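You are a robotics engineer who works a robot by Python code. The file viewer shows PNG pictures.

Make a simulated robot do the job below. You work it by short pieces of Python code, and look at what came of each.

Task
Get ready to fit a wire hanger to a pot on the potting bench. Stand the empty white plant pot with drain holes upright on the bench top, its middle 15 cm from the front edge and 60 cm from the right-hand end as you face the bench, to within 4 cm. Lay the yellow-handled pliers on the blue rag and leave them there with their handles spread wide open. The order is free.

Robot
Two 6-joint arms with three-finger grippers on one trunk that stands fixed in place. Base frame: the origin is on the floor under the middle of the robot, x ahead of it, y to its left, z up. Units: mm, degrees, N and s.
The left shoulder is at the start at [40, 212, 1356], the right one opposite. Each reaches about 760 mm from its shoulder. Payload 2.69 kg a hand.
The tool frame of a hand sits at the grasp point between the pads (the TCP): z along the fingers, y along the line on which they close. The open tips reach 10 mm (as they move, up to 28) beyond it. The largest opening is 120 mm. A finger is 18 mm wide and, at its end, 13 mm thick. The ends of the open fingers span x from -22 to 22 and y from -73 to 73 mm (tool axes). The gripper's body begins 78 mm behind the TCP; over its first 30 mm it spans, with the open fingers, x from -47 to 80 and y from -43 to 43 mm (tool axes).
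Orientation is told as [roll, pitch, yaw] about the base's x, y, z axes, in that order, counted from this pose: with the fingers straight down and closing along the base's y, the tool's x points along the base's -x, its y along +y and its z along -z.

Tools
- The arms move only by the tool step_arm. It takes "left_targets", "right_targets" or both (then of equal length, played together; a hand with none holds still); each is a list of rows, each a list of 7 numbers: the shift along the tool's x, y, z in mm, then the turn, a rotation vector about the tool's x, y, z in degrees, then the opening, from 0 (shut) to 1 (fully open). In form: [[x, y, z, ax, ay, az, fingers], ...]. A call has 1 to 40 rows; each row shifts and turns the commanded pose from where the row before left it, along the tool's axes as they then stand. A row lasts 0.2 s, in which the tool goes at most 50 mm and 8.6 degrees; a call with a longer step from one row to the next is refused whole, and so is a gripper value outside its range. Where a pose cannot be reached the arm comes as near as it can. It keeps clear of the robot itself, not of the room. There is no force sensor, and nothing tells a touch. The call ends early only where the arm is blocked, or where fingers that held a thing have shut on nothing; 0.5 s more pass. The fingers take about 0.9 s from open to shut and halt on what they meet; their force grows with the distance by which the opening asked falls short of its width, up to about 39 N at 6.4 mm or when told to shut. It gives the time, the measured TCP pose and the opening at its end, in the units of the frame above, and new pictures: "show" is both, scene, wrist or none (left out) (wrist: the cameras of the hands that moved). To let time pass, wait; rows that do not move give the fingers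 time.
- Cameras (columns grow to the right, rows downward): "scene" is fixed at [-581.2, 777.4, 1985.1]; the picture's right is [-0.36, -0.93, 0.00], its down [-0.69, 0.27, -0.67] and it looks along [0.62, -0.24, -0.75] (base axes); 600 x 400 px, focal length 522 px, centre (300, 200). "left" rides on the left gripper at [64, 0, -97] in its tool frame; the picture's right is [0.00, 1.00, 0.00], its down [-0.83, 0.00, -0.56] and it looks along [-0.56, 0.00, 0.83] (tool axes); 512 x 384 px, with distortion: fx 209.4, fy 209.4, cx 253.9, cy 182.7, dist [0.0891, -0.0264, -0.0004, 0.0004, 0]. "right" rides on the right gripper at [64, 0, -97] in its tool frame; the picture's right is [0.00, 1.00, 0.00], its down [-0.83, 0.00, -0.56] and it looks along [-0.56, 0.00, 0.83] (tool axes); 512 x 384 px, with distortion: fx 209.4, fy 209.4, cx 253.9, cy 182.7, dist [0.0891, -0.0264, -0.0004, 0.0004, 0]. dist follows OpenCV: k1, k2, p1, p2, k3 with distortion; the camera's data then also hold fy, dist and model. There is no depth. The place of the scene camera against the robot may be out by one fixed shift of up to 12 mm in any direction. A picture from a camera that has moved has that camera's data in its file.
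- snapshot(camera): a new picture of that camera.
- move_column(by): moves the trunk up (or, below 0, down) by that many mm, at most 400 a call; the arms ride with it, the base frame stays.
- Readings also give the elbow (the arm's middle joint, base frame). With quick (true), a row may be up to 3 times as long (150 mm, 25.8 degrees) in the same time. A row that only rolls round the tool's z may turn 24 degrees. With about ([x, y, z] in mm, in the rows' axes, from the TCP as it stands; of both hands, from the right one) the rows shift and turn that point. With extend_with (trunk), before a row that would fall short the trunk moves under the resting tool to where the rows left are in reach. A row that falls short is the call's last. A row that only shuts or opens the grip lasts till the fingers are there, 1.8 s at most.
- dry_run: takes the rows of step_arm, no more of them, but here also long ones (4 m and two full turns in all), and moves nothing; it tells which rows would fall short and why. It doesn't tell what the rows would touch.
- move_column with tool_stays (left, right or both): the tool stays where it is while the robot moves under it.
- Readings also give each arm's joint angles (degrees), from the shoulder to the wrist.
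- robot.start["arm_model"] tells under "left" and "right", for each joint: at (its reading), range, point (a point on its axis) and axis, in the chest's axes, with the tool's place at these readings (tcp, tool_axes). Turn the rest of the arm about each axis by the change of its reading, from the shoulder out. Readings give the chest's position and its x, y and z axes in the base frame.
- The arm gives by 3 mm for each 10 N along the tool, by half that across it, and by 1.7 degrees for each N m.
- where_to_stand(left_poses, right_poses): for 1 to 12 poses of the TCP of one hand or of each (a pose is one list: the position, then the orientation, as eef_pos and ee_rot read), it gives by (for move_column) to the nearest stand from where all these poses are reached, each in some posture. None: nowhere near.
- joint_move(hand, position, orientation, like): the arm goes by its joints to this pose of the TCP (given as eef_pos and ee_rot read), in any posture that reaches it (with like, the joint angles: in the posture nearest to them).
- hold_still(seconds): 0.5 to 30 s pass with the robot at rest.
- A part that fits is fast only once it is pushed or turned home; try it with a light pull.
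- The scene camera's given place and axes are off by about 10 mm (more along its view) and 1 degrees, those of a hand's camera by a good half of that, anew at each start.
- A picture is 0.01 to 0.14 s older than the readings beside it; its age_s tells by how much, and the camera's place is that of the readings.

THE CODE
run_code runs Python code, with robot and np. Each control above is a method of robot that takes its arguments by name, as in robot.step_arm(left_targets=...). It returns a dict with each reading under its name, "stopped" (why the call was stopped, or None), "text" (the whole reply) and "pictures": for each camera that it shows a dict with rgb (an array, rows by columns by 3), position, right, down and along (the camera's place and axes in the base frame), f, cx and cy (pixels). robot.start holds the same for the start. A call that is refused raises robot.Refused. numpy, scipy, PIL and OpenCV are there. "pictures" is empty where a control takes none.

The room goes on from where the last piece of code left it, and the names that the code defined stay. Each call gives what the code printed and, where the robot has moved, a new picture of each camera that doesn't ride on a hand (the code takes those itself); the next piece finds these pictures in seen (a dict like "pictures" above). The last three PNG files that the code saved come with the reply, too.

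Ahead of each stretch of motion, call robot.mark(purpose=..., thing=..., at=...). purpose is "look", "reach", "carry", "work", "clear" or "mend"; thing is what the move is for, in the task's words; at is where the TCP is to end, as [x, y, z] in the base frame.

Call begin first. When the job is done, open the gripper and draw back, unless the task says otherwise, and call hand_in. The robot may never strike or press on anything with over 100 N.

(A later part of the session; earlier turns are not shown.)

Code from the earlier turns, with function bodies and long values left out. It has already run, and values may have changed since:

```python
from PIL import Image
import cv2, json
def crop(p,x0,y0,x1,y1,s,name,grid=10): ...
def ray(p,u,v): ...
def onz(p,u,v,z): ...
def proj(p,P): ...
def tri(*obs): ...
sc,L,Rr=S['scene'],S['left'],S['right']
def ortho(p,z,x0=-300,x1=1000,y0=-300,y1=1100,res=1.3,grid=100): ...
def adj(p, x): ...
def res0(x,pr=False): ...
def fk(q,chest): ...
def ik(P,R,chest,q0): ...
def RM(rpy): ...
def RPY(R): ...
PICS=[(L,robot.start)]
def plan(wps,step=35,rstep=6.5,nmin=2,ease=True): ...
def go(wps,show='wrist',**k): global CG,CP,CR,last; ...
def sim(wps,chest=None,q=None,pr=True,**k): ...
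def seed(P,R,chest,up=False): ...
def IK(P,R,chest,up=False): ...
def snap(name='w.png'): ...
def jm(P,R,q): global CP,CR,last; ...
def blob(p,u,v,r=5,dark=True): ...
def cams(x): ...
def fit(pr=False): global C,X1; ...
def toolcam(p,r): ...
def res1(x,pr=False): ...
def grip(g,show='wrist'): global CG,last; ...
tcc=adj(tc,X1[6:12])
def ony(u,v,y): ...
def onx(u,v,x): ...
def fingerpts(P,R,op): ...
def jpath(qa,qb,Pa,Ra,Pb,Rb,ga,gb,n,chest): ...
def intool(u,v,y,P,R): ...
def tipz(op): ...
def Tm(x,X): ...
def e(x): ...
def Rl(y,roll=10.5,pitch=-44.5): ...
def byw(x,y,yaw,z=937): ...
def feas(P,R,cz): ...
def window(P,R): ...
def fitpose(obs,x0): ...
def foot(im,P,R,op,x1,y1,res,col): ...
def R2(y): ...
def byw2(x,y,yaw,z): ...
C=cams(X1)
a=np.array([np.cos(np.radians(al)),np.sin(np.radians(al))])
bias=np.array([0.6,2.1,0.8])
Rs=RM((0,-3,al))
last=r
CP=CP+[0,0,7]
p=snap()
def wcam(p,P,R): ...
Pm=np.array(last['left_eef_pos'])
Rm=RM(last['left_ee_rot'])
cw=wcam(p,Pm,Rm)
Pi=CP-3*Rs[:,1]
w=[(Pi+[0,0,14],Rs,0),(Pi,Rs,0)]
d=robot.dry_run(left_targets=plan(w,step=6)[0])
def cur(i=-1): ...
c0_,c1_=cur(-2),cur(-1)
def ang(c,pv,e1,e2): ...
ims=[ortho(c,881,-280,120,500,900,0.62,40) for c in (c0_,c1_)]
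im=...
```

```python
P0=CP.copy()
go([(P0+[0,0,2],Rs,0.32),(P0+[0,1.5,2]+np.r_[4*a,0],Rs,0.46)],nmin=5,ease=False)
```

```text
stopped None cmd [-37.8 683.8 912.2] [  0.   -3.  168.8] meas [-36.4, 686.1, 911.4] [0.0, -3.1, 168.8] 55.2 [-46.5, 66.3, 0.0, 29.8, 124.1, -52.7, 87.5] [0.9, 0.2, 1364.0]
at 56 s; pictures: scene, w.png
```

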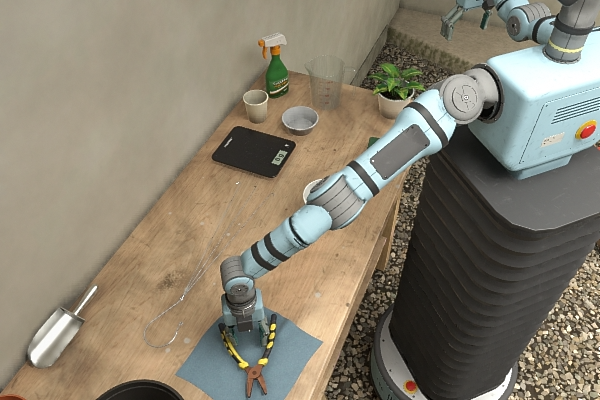

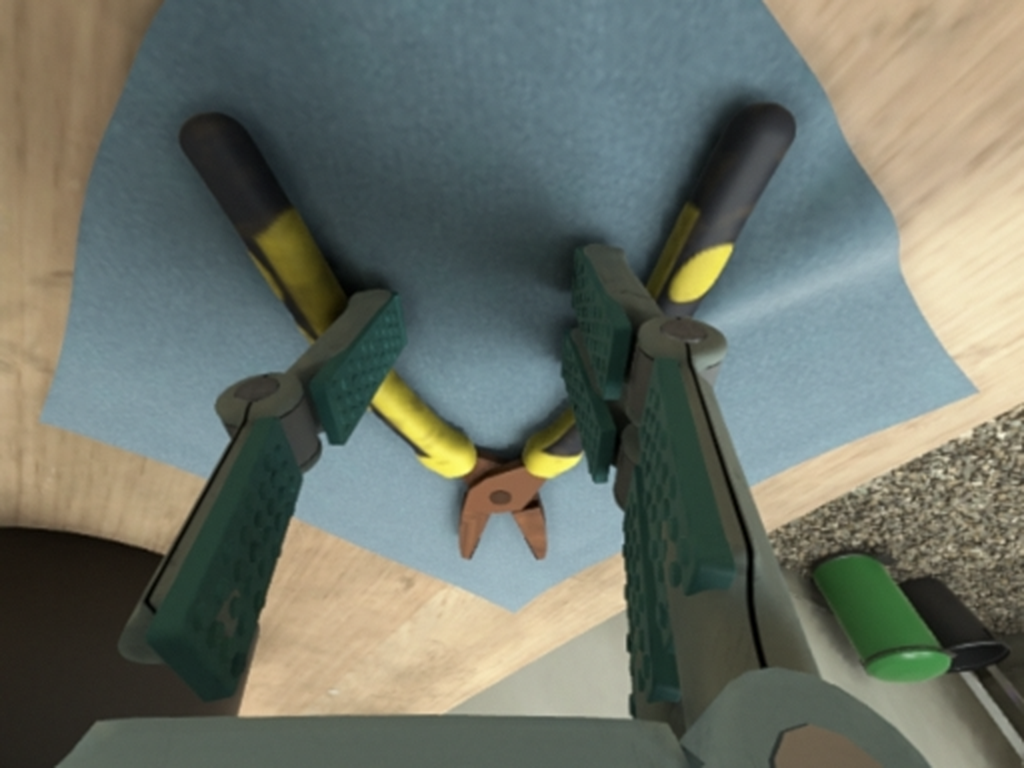

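```python
c1_=cur();ang(c1_,(250,248.7),(106.5,66),(384,62))
print([onz(c1_,*q,881) for q in [(20,210.5),(489.5,195.5),(258,306)]])
P0=CP.copy()
go([(P0+[0,1,-0.5]+np.r_[3*a,0],Rs,0.57)],nmin=4,ease=False)
```

```text
pivot [-120.3  699.1  891. ] ends [ 22.1 733.9 887. ] [ -1.7 611.9 887. ] sep 124.3 angle 50.1 axis -11.3
[array([-51.9, 858.6, 881. ]), array([-102.4,  530.3,  881. ]), array([-246. ,  717.5,  881. ])]
stopped None cmd [-40.8 685.4 911.7] [  0.   -3.  168.8] meas [-39.8, 686.6, 910.9] [0.0, -3.1, 168.8] 68.4 [-44.3, 65.6, 0.0, 27.4, 122.9, -53.9, 86.2] [0.9, 0.4, 1363.9]
at 57 s; pictures: scene, w.png
```

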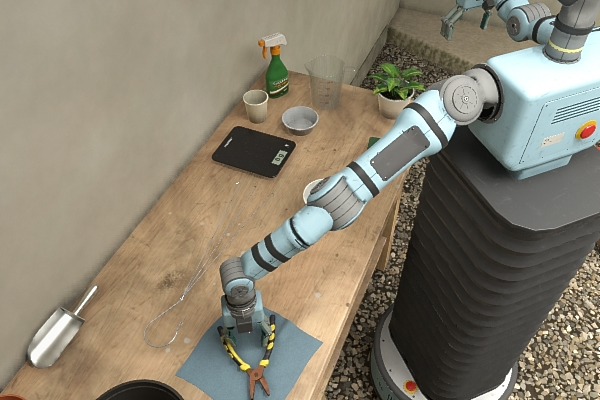

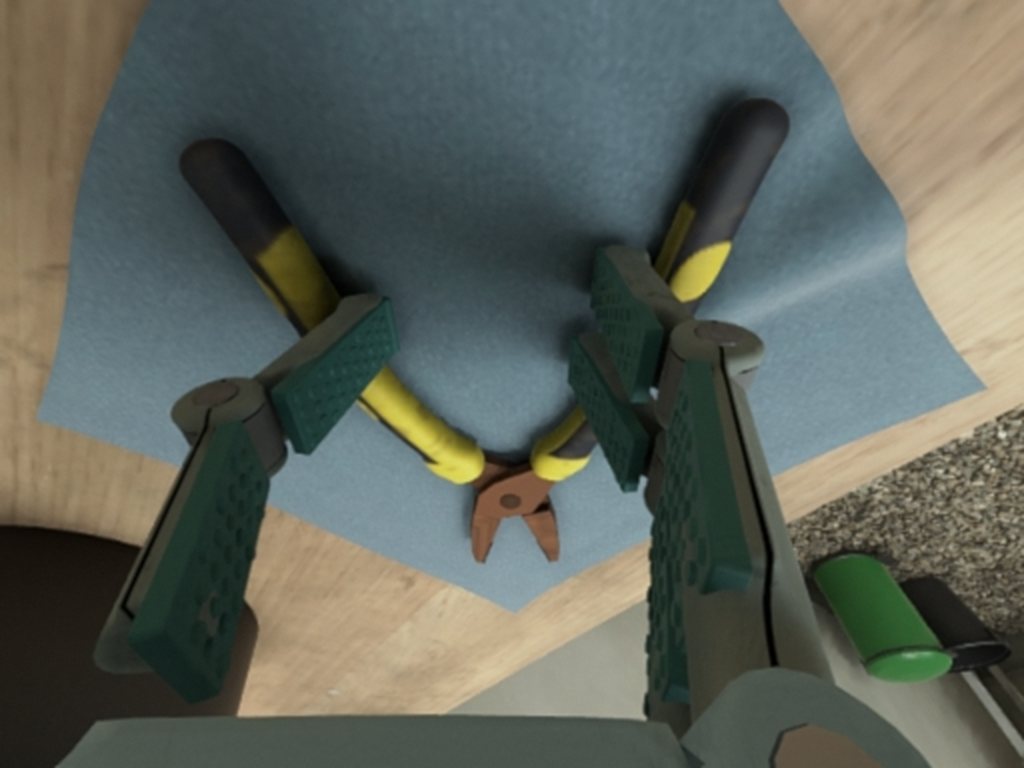

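```python
ang(cur(),(255,251),(106.5,79),(380.5,60))
Pend=np.array([150.,600,1060]);Rend=RM((0,-25,125))
chh=np.array(last['chest position'])
for P,R in [((150,640,990),RM((0,-20,130))),((170,660,1000),RM((0,-15,130))),((130,700,985),RM((0,-12,140))),((200,640,1020),RM((0,-15,130)))]: print(P,*IK(np.array(P),R,chh))
robot.mark(purpose='clear',thing='yellow-handled pliers',at=[170,670,1000])
P0=CP.copy()
go([(P0+[0,0,0.8],Rs,0.28)],nmin=4,ease=False)
```

```text
pivot [-126.8  696.   891. ] ends [ 14.  737.5 887. ] [ -3.8 614.2 887. ] sep 124.5 angle 50.0 axis -8.6
(150, 640, 990) [-44.8  90.    0.   75.9  81.5 -59.8 124.5] 17.8 435 [  60.3  505.3 1344.6] [ 220.   590.3 1186.1]
(170, 660, 1000) [-41.3  90.    0.   67.1  91.5 -58.8 110.8] 10.6 462 [  61.5  505.3 1345.9] [ 218.9  623.8 1207.9]
(130, 700, 985) [-39.5  84.2   0.   52.4  98.8 -58.  101. ] 0.0 502 [  43.   503.8 1323.4] [ 165.2  670.6 1200.6]
(200, 640, 1020) [-33.1  90.    0.   73.1  85.4 -66.5 117.4] 9.3 451 [  63.9  505.3 1349. ] [ 248.6  601.5 1228.8]
stopped None cmd [-40.8 685.4 912.5] [  0.   -3.  168.8] meas [-39.5, 687.0, 911.5] [0.1, -3.1, 168.8] 33.9 [-43.9, 65.5, 0.0, 26.9, 122.7, -54.3, 85.9] [0.7, 0.5, 1364.0]
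at 59 s; pictures: scene, w.png
```

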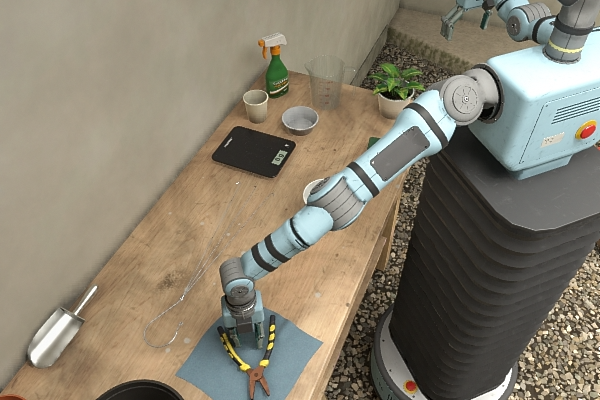

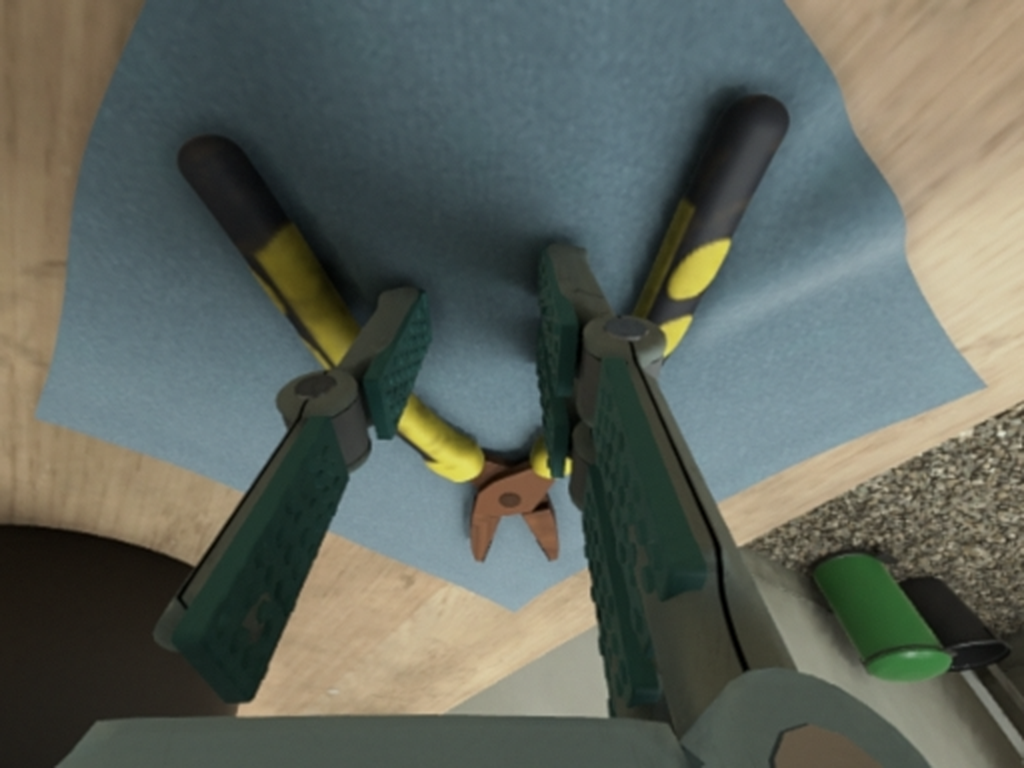

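```python
w=[(CP+[5,0,20],Rs,0.28),(np.array([40.,696,966]),RM((0,-4,158)),0.4),(np.array([130.,692,1015]),RM((0,-7,145)),0.7),(np.array([215.,672,1070]),RM((0,-10,132)),1.0)]
robot.mark(purpose='clear',thing='yellow-handled pliers',at=[215,672,1070])
rows=sim(w,step=28)
d=robot.dry_run(left_targets=rows);print(d['text'])
if 'short' not in d['text']:
    go(w,step=28)
    s3=robot.snapshot(camera='scene')['pictures']['scene'];crop(s3,130,160,380,400,4,'a.png',0)
    Image.fromarray((s3['rgb']//2+sc['rgb']//2)).resize((1200,800),Image.LANCZOS).save('b.png')
```

```text
1 [-38.1 685.4 926.7] [-57.5  69.8   0.   36.4 134.4 -49.3  87.8] 0.0 elb [ -30.1  487.4 1286.3] wr [ -26.7  683.2 1146.8]
2 [-31.  685.8 938.2] [-66.   73.6   0.   41.2 143.2 -46.4  86.3] 0.4 elb [ -23.6  493.6 1305.3] wr [ -19.2  683.7 1158.1]
3 [-14.6 688.6 947.3] [-66.   76.    0.   41.1 143.2 -47.7  85.7] 2.9 elb [ -13.2  496.7 1310. ] wr [  -1.7  689.  1166.1]
4 [ 10.  693.  955.3] [-66.   79.1   0.   42.1 142.6 -48.2  86.2] 3.0 elb [   1.1  500.2 1316.4] wr [  24.   692.6 1174. ]
5 [ 36.7 695.9 964.5] [-66.   82.5   0.   43.  142.2 -48.9  86.6] 3.5 elb [  16.9  502.9 1323.4] wr [  51.8  694.9 1182.8]
6 [ 60.7 695.7 976.4] [-66.   86.    0.   43.5 141.7 -50.3  86.9] 6.6 elb [  33.   504.7 1330.6] wr [  79.4  696.6 1193.3]
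7 [ 85.1 694.9 989.4] [-66.   89.6   0.   43.8 141.4 -51.9  87. ] 9.7 elb [  49.9  505.4 1338.1] wr [ 107.8  697.  1204.8]
8 [ 109.2  693.5 1002.9] [-56.8  90.    0.   44.5 129.9 -56.2  90.8] 11.7 elb [  55.7  505.4 1341.1] wr [ 136.6  695.2 1217.5]
9 [ 132.3  691.8 1016.4] [-47.4  90.    0.   46.3 118.8 -60.5  94.3] 12.0 elb [  59.3  505.4 1343.9] wr [ 163.3  690.5 1230.9]
10 [ 153.8  688.9 1029.4] [-39.3  90.    0.   49.  109.7 -64.5  97.1] 11.7 elb [  61.9  505.4 1346.7] wr [ 187.2  683.3 1244.1]
11 [ 173.3  684.6 1041.8] [-32.7  90.    0.   52.1 102.5 -68.   99.4] 10.7 elb [  63.8  505.4 1349.2] wr [ 207.9  674.2 1256.7]
12 [ 190.3  680.  1053. ] [-27.5  90.    0.   55.2  97.1 -71.1 101.3] 9.2 elb [  65.   505.4 1351.4] wr [ 225.   664.6 1268.2]
13 [ 204.3  675.6 1062.6] [-23.6  90.    0.   58.   93.2 -73.5 102.5] 7.4 elb [  65.9  505.4 1353.1] wr [ 238.   655.7 1278.1]
14 [ 215.  672. 1070.] [-20.8  90.    0.   60.1  90.6 -75.3 103.4] 5.5 elb [  66.4  505.4 1354.4] wr [ 247.2  648.4 1285.8]
left hand would fall short: row 6, 7, 8, 9, 10, 11, 12, 14 (row 6: joint 1 at its end (1 is at the shoulder); short by 27.0 mm and 4.0 degrees; the last pose is in reach with the trunk moved by -200.0 mm; with extend_with the robot looks for a place from which the rows are in reach)
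at 59 s; pictures: scene
```

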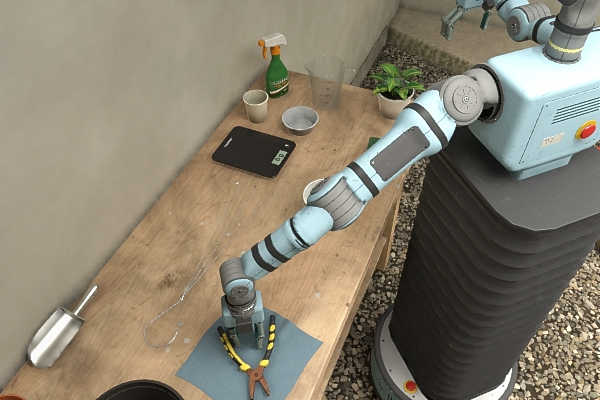

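```python
def bw(x,y,z,R,g): return (chh+np.array([40+x,212+y,z])+220.4*R[:,2],R,g)
w=[(CP+[5,1,19],Rs,0.28),bw(20,486,-192,RM((0,-4,158)),0.4),bw(115,483,-162,RM((0,-7,145)),0.7),bw(222,458,-108,RM((0,-10,132)),1.0)]
robot.mark(purpose='clear',thing='yellow-handled pliers',at=w[-1][0].tolist())
rows=sim(w,step=28)
d=robot.dry_run(left_targets=rows);print(d['text'])
if 'short' not in d['text']:
    go(w,step=28)
    s3=robot.snapshot(camera='scene')['pictures']['scene'];crop(s3,130,160,380,400,4,'a.png',0)
    Image.fromarray((s3['rgb']//2+sc['rgb']//2)).resize((1200,800),Image.LANCZOS).save('b.png')
```

```text
1 [-38.1 685.9 926.4] [-56.7  69.6   0.   35.8 133.7 -49.7  87.7] 0.0 elb [ -29.8  487.  1284.8] wr [ -26.7  683.7 1146.5]
2 [-31.4 687.4 935.1] [-62.2  72.3   0.   39.1 139.2 -47.8  87.1] 0.0 elb [ -25.4  491.6 1298.2] wr [ -19.7  684.8 1155.2]
3 [-16.2 691.1 940.6] [-62.5  74.3   0.   40.  138.9 -48.   87. ] 0.0 elb [ -16.9  494.6 1303. ] wr [  -3.8  687.9 1160.6]
4 [  7.  696.7 944.7] [-56.9  75.3   0.   38.9 132.2 -50.5  88.7] 0.0 elb [  -6.7  495.8 1300.3] wr [  20.2  692.6 1164.7]
5 [ 34.  702.3 949. ] [-47.1  75.3   0.   36.7 121.6 -54.8  90.6] 0.0 elb [   4.7  495.8 1293.1] wr [  48.   697.1 1168.9]
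6 [ 58.8 705.5 955.7] [-40.4  75.9   0.   36.7 113.7 -57.6  91.9] 0.0 elb [  15.4  496.7 1292. ] wr [  74.4  698.6 1175.5]
7 [ 83.7 708.1 963.8] [-32.8  76.3   0.   37.  104.9 -61.   92.9] 0.0 elb [  26.   497.1 1290.7] wr [ 101.5  698.5 1183.3]
8 [108.6 710.  972.9] [-23.2  75.7   0.   36.9  94.7 -65.4  93.1] 0.0 elb [  37.4  496.4 1286.9] wr [ 128.6  697.7 1192. ]
9 [132.7 710.8 982.6] [-13.3  74.7   0.   36.8  84.4 -70.1  92.4] 0.0 elb [  49.7  495.1 1282.5] wr [ 154.7  695.6 1201.4]
10 [155.6 710.3 992.9] [ -4.4  73.5   0.   37.   75.6 -74.3  91.8] 0.0 elb [  61.7  493.4 1279.2] wr [ 178.6  692.3 1211.4]
11 [ 176.8  708.8 1003.5] [  3.7  72.2   0.   37.4  67.6 -78.2  90.8] 0.0 elb [  73.9  491.4 1276.6] wr [ 200.7  688.2 1221.6]
12 [ 196.   706.5 1013.8] [ 10.8  70.8   0.   37.8  60.7 -81.7  89.6] 0.0 elb [  85.7  489.2 1274.7] wr [ 220.6  683.5 1231.6]
13 [ 212.8  703.9 1023.5] [ 16.8  69.4   0.   38.1  54.8 -84.7  88.4] 0.0 elb [  96.7  486.8 1273.6] wr [ 237.9  678.7 1241. ]
14 [ 226.7  701.2 1032. ] [ 21.6  68.2   0.   38.4  50.1 -87.1  87.1] 0.0 elb [ 106.3  484.5 1273.1] wr [ 252.1  674.2 1249.3]
15 [ 237.3  698.8 1038.8] [ 25.2  67.2   0.   38.7  46.5 -88.8  86.1] 0.0 elb [ 113.9  482.5 1273.1] wr [ 263.   670.4 1255.9]
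every row is in reach
stopped None cmd [ 237.3  698.8 1038.8] [  0. -10. 132.] meas [237.1, 700.8, 1039.3] [0.1, -9.8, 132.1] 120.3 [27.6, 66.7, 0.0, 36.4, 44.6, -88.8, 84.6] [1.1, 0.3, 1363.9]
at 62 s; pictures: scene, w.png, a.png, b.png
```

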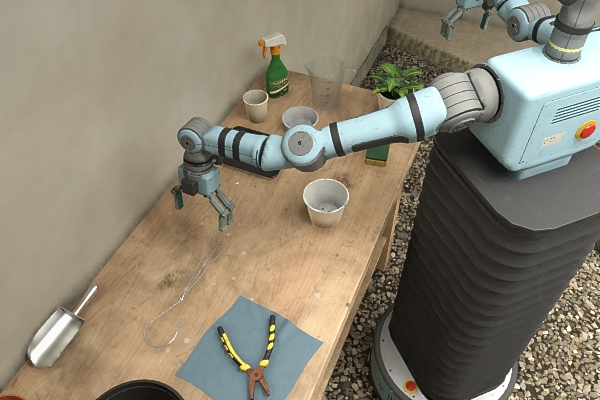

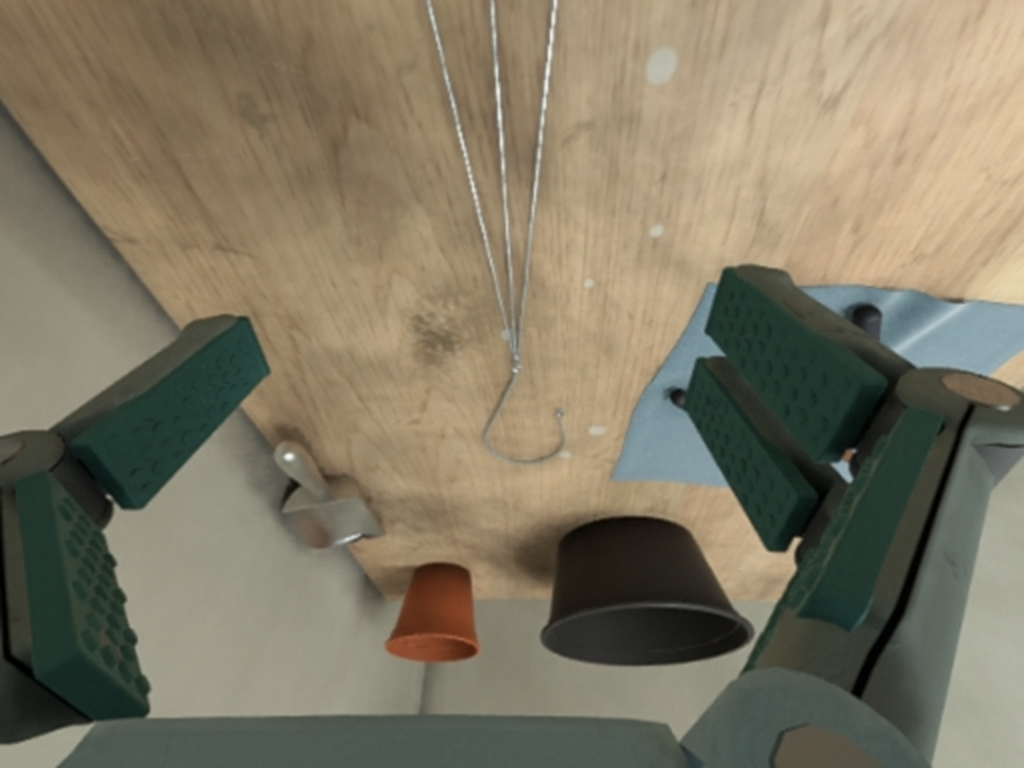

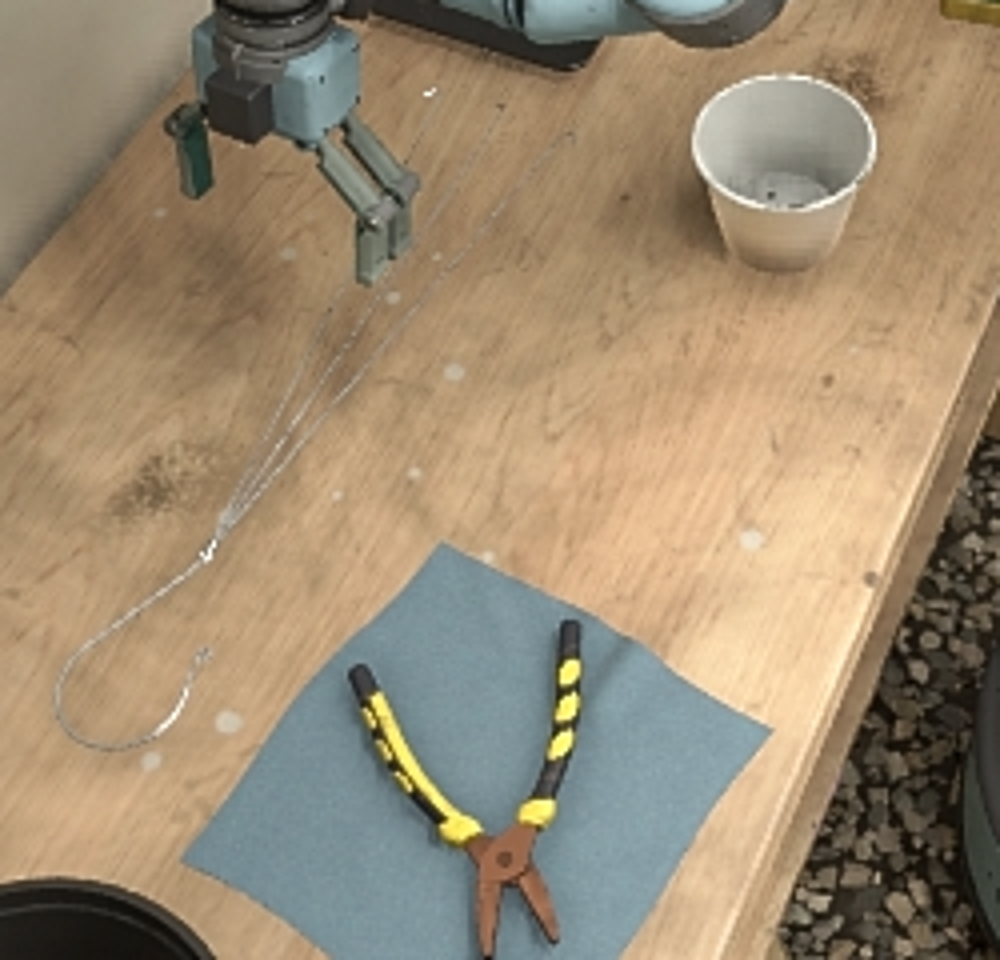

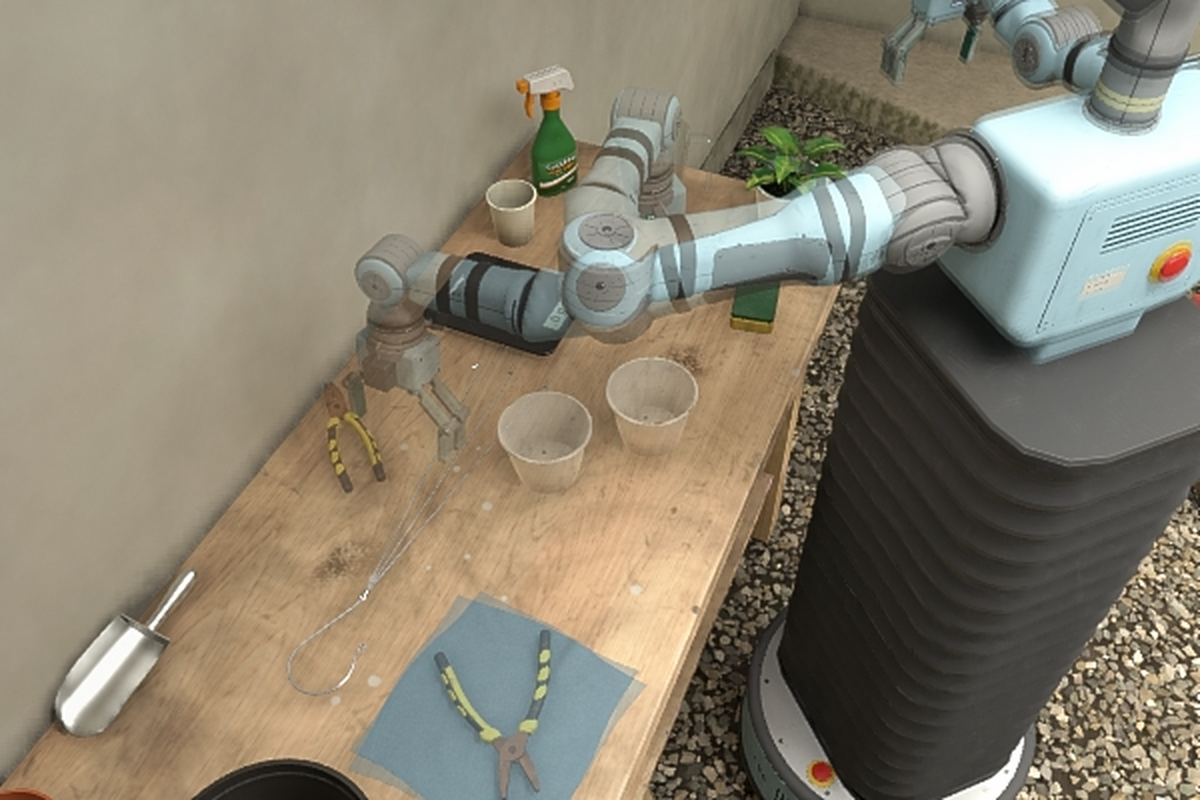

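```python
s=C['s'];c=np.mean([onz(s,*q,970)[:2] for q in [(303,196.5),(348.5,195)]],0)
a_=np.radians(X1[21]);n=np.array([np.cos(a_),np.sin(a_)]);t=np.array([-n[1],n[0]])
print('pot',c,(c-X1[19:21])@n,(c-X1[19:21])@t)
cor=onz(s,434,104,879)[:2];print('corner in scene',cor,(c-cor)@n,(c-cor)@t)
ang(s,(255.7,374.3),(219.5,328),(272,317))
for a0,b0 in [((229,297),(240.5,295)),((319,335),(323,342.5)),((174,385),(175,374.5))]: print(onz(s,*b0,881)-onz(s,*a0,881))
```

```text
pot [234.5 378.8] 150.79277596489842 603.4677506129806
corner in scene [ 556.5 -166. ] 154.21751282970754 613.8008914006039
pivot [-120.1  697.3  891. ] ends [ 17.7 739.  887. ] [ -1.1 617.3 887. ] sep 123.1 angle 50.7 axis -8.6
[ -5.1 -27.5   0. ]
[-20.5  -1.1   0. ]
[22.2 -7.2  0. ]
at 62 s; pictures: none, as the robot has not moved
```

Request:
hand_in()

```text
Handed in.
```

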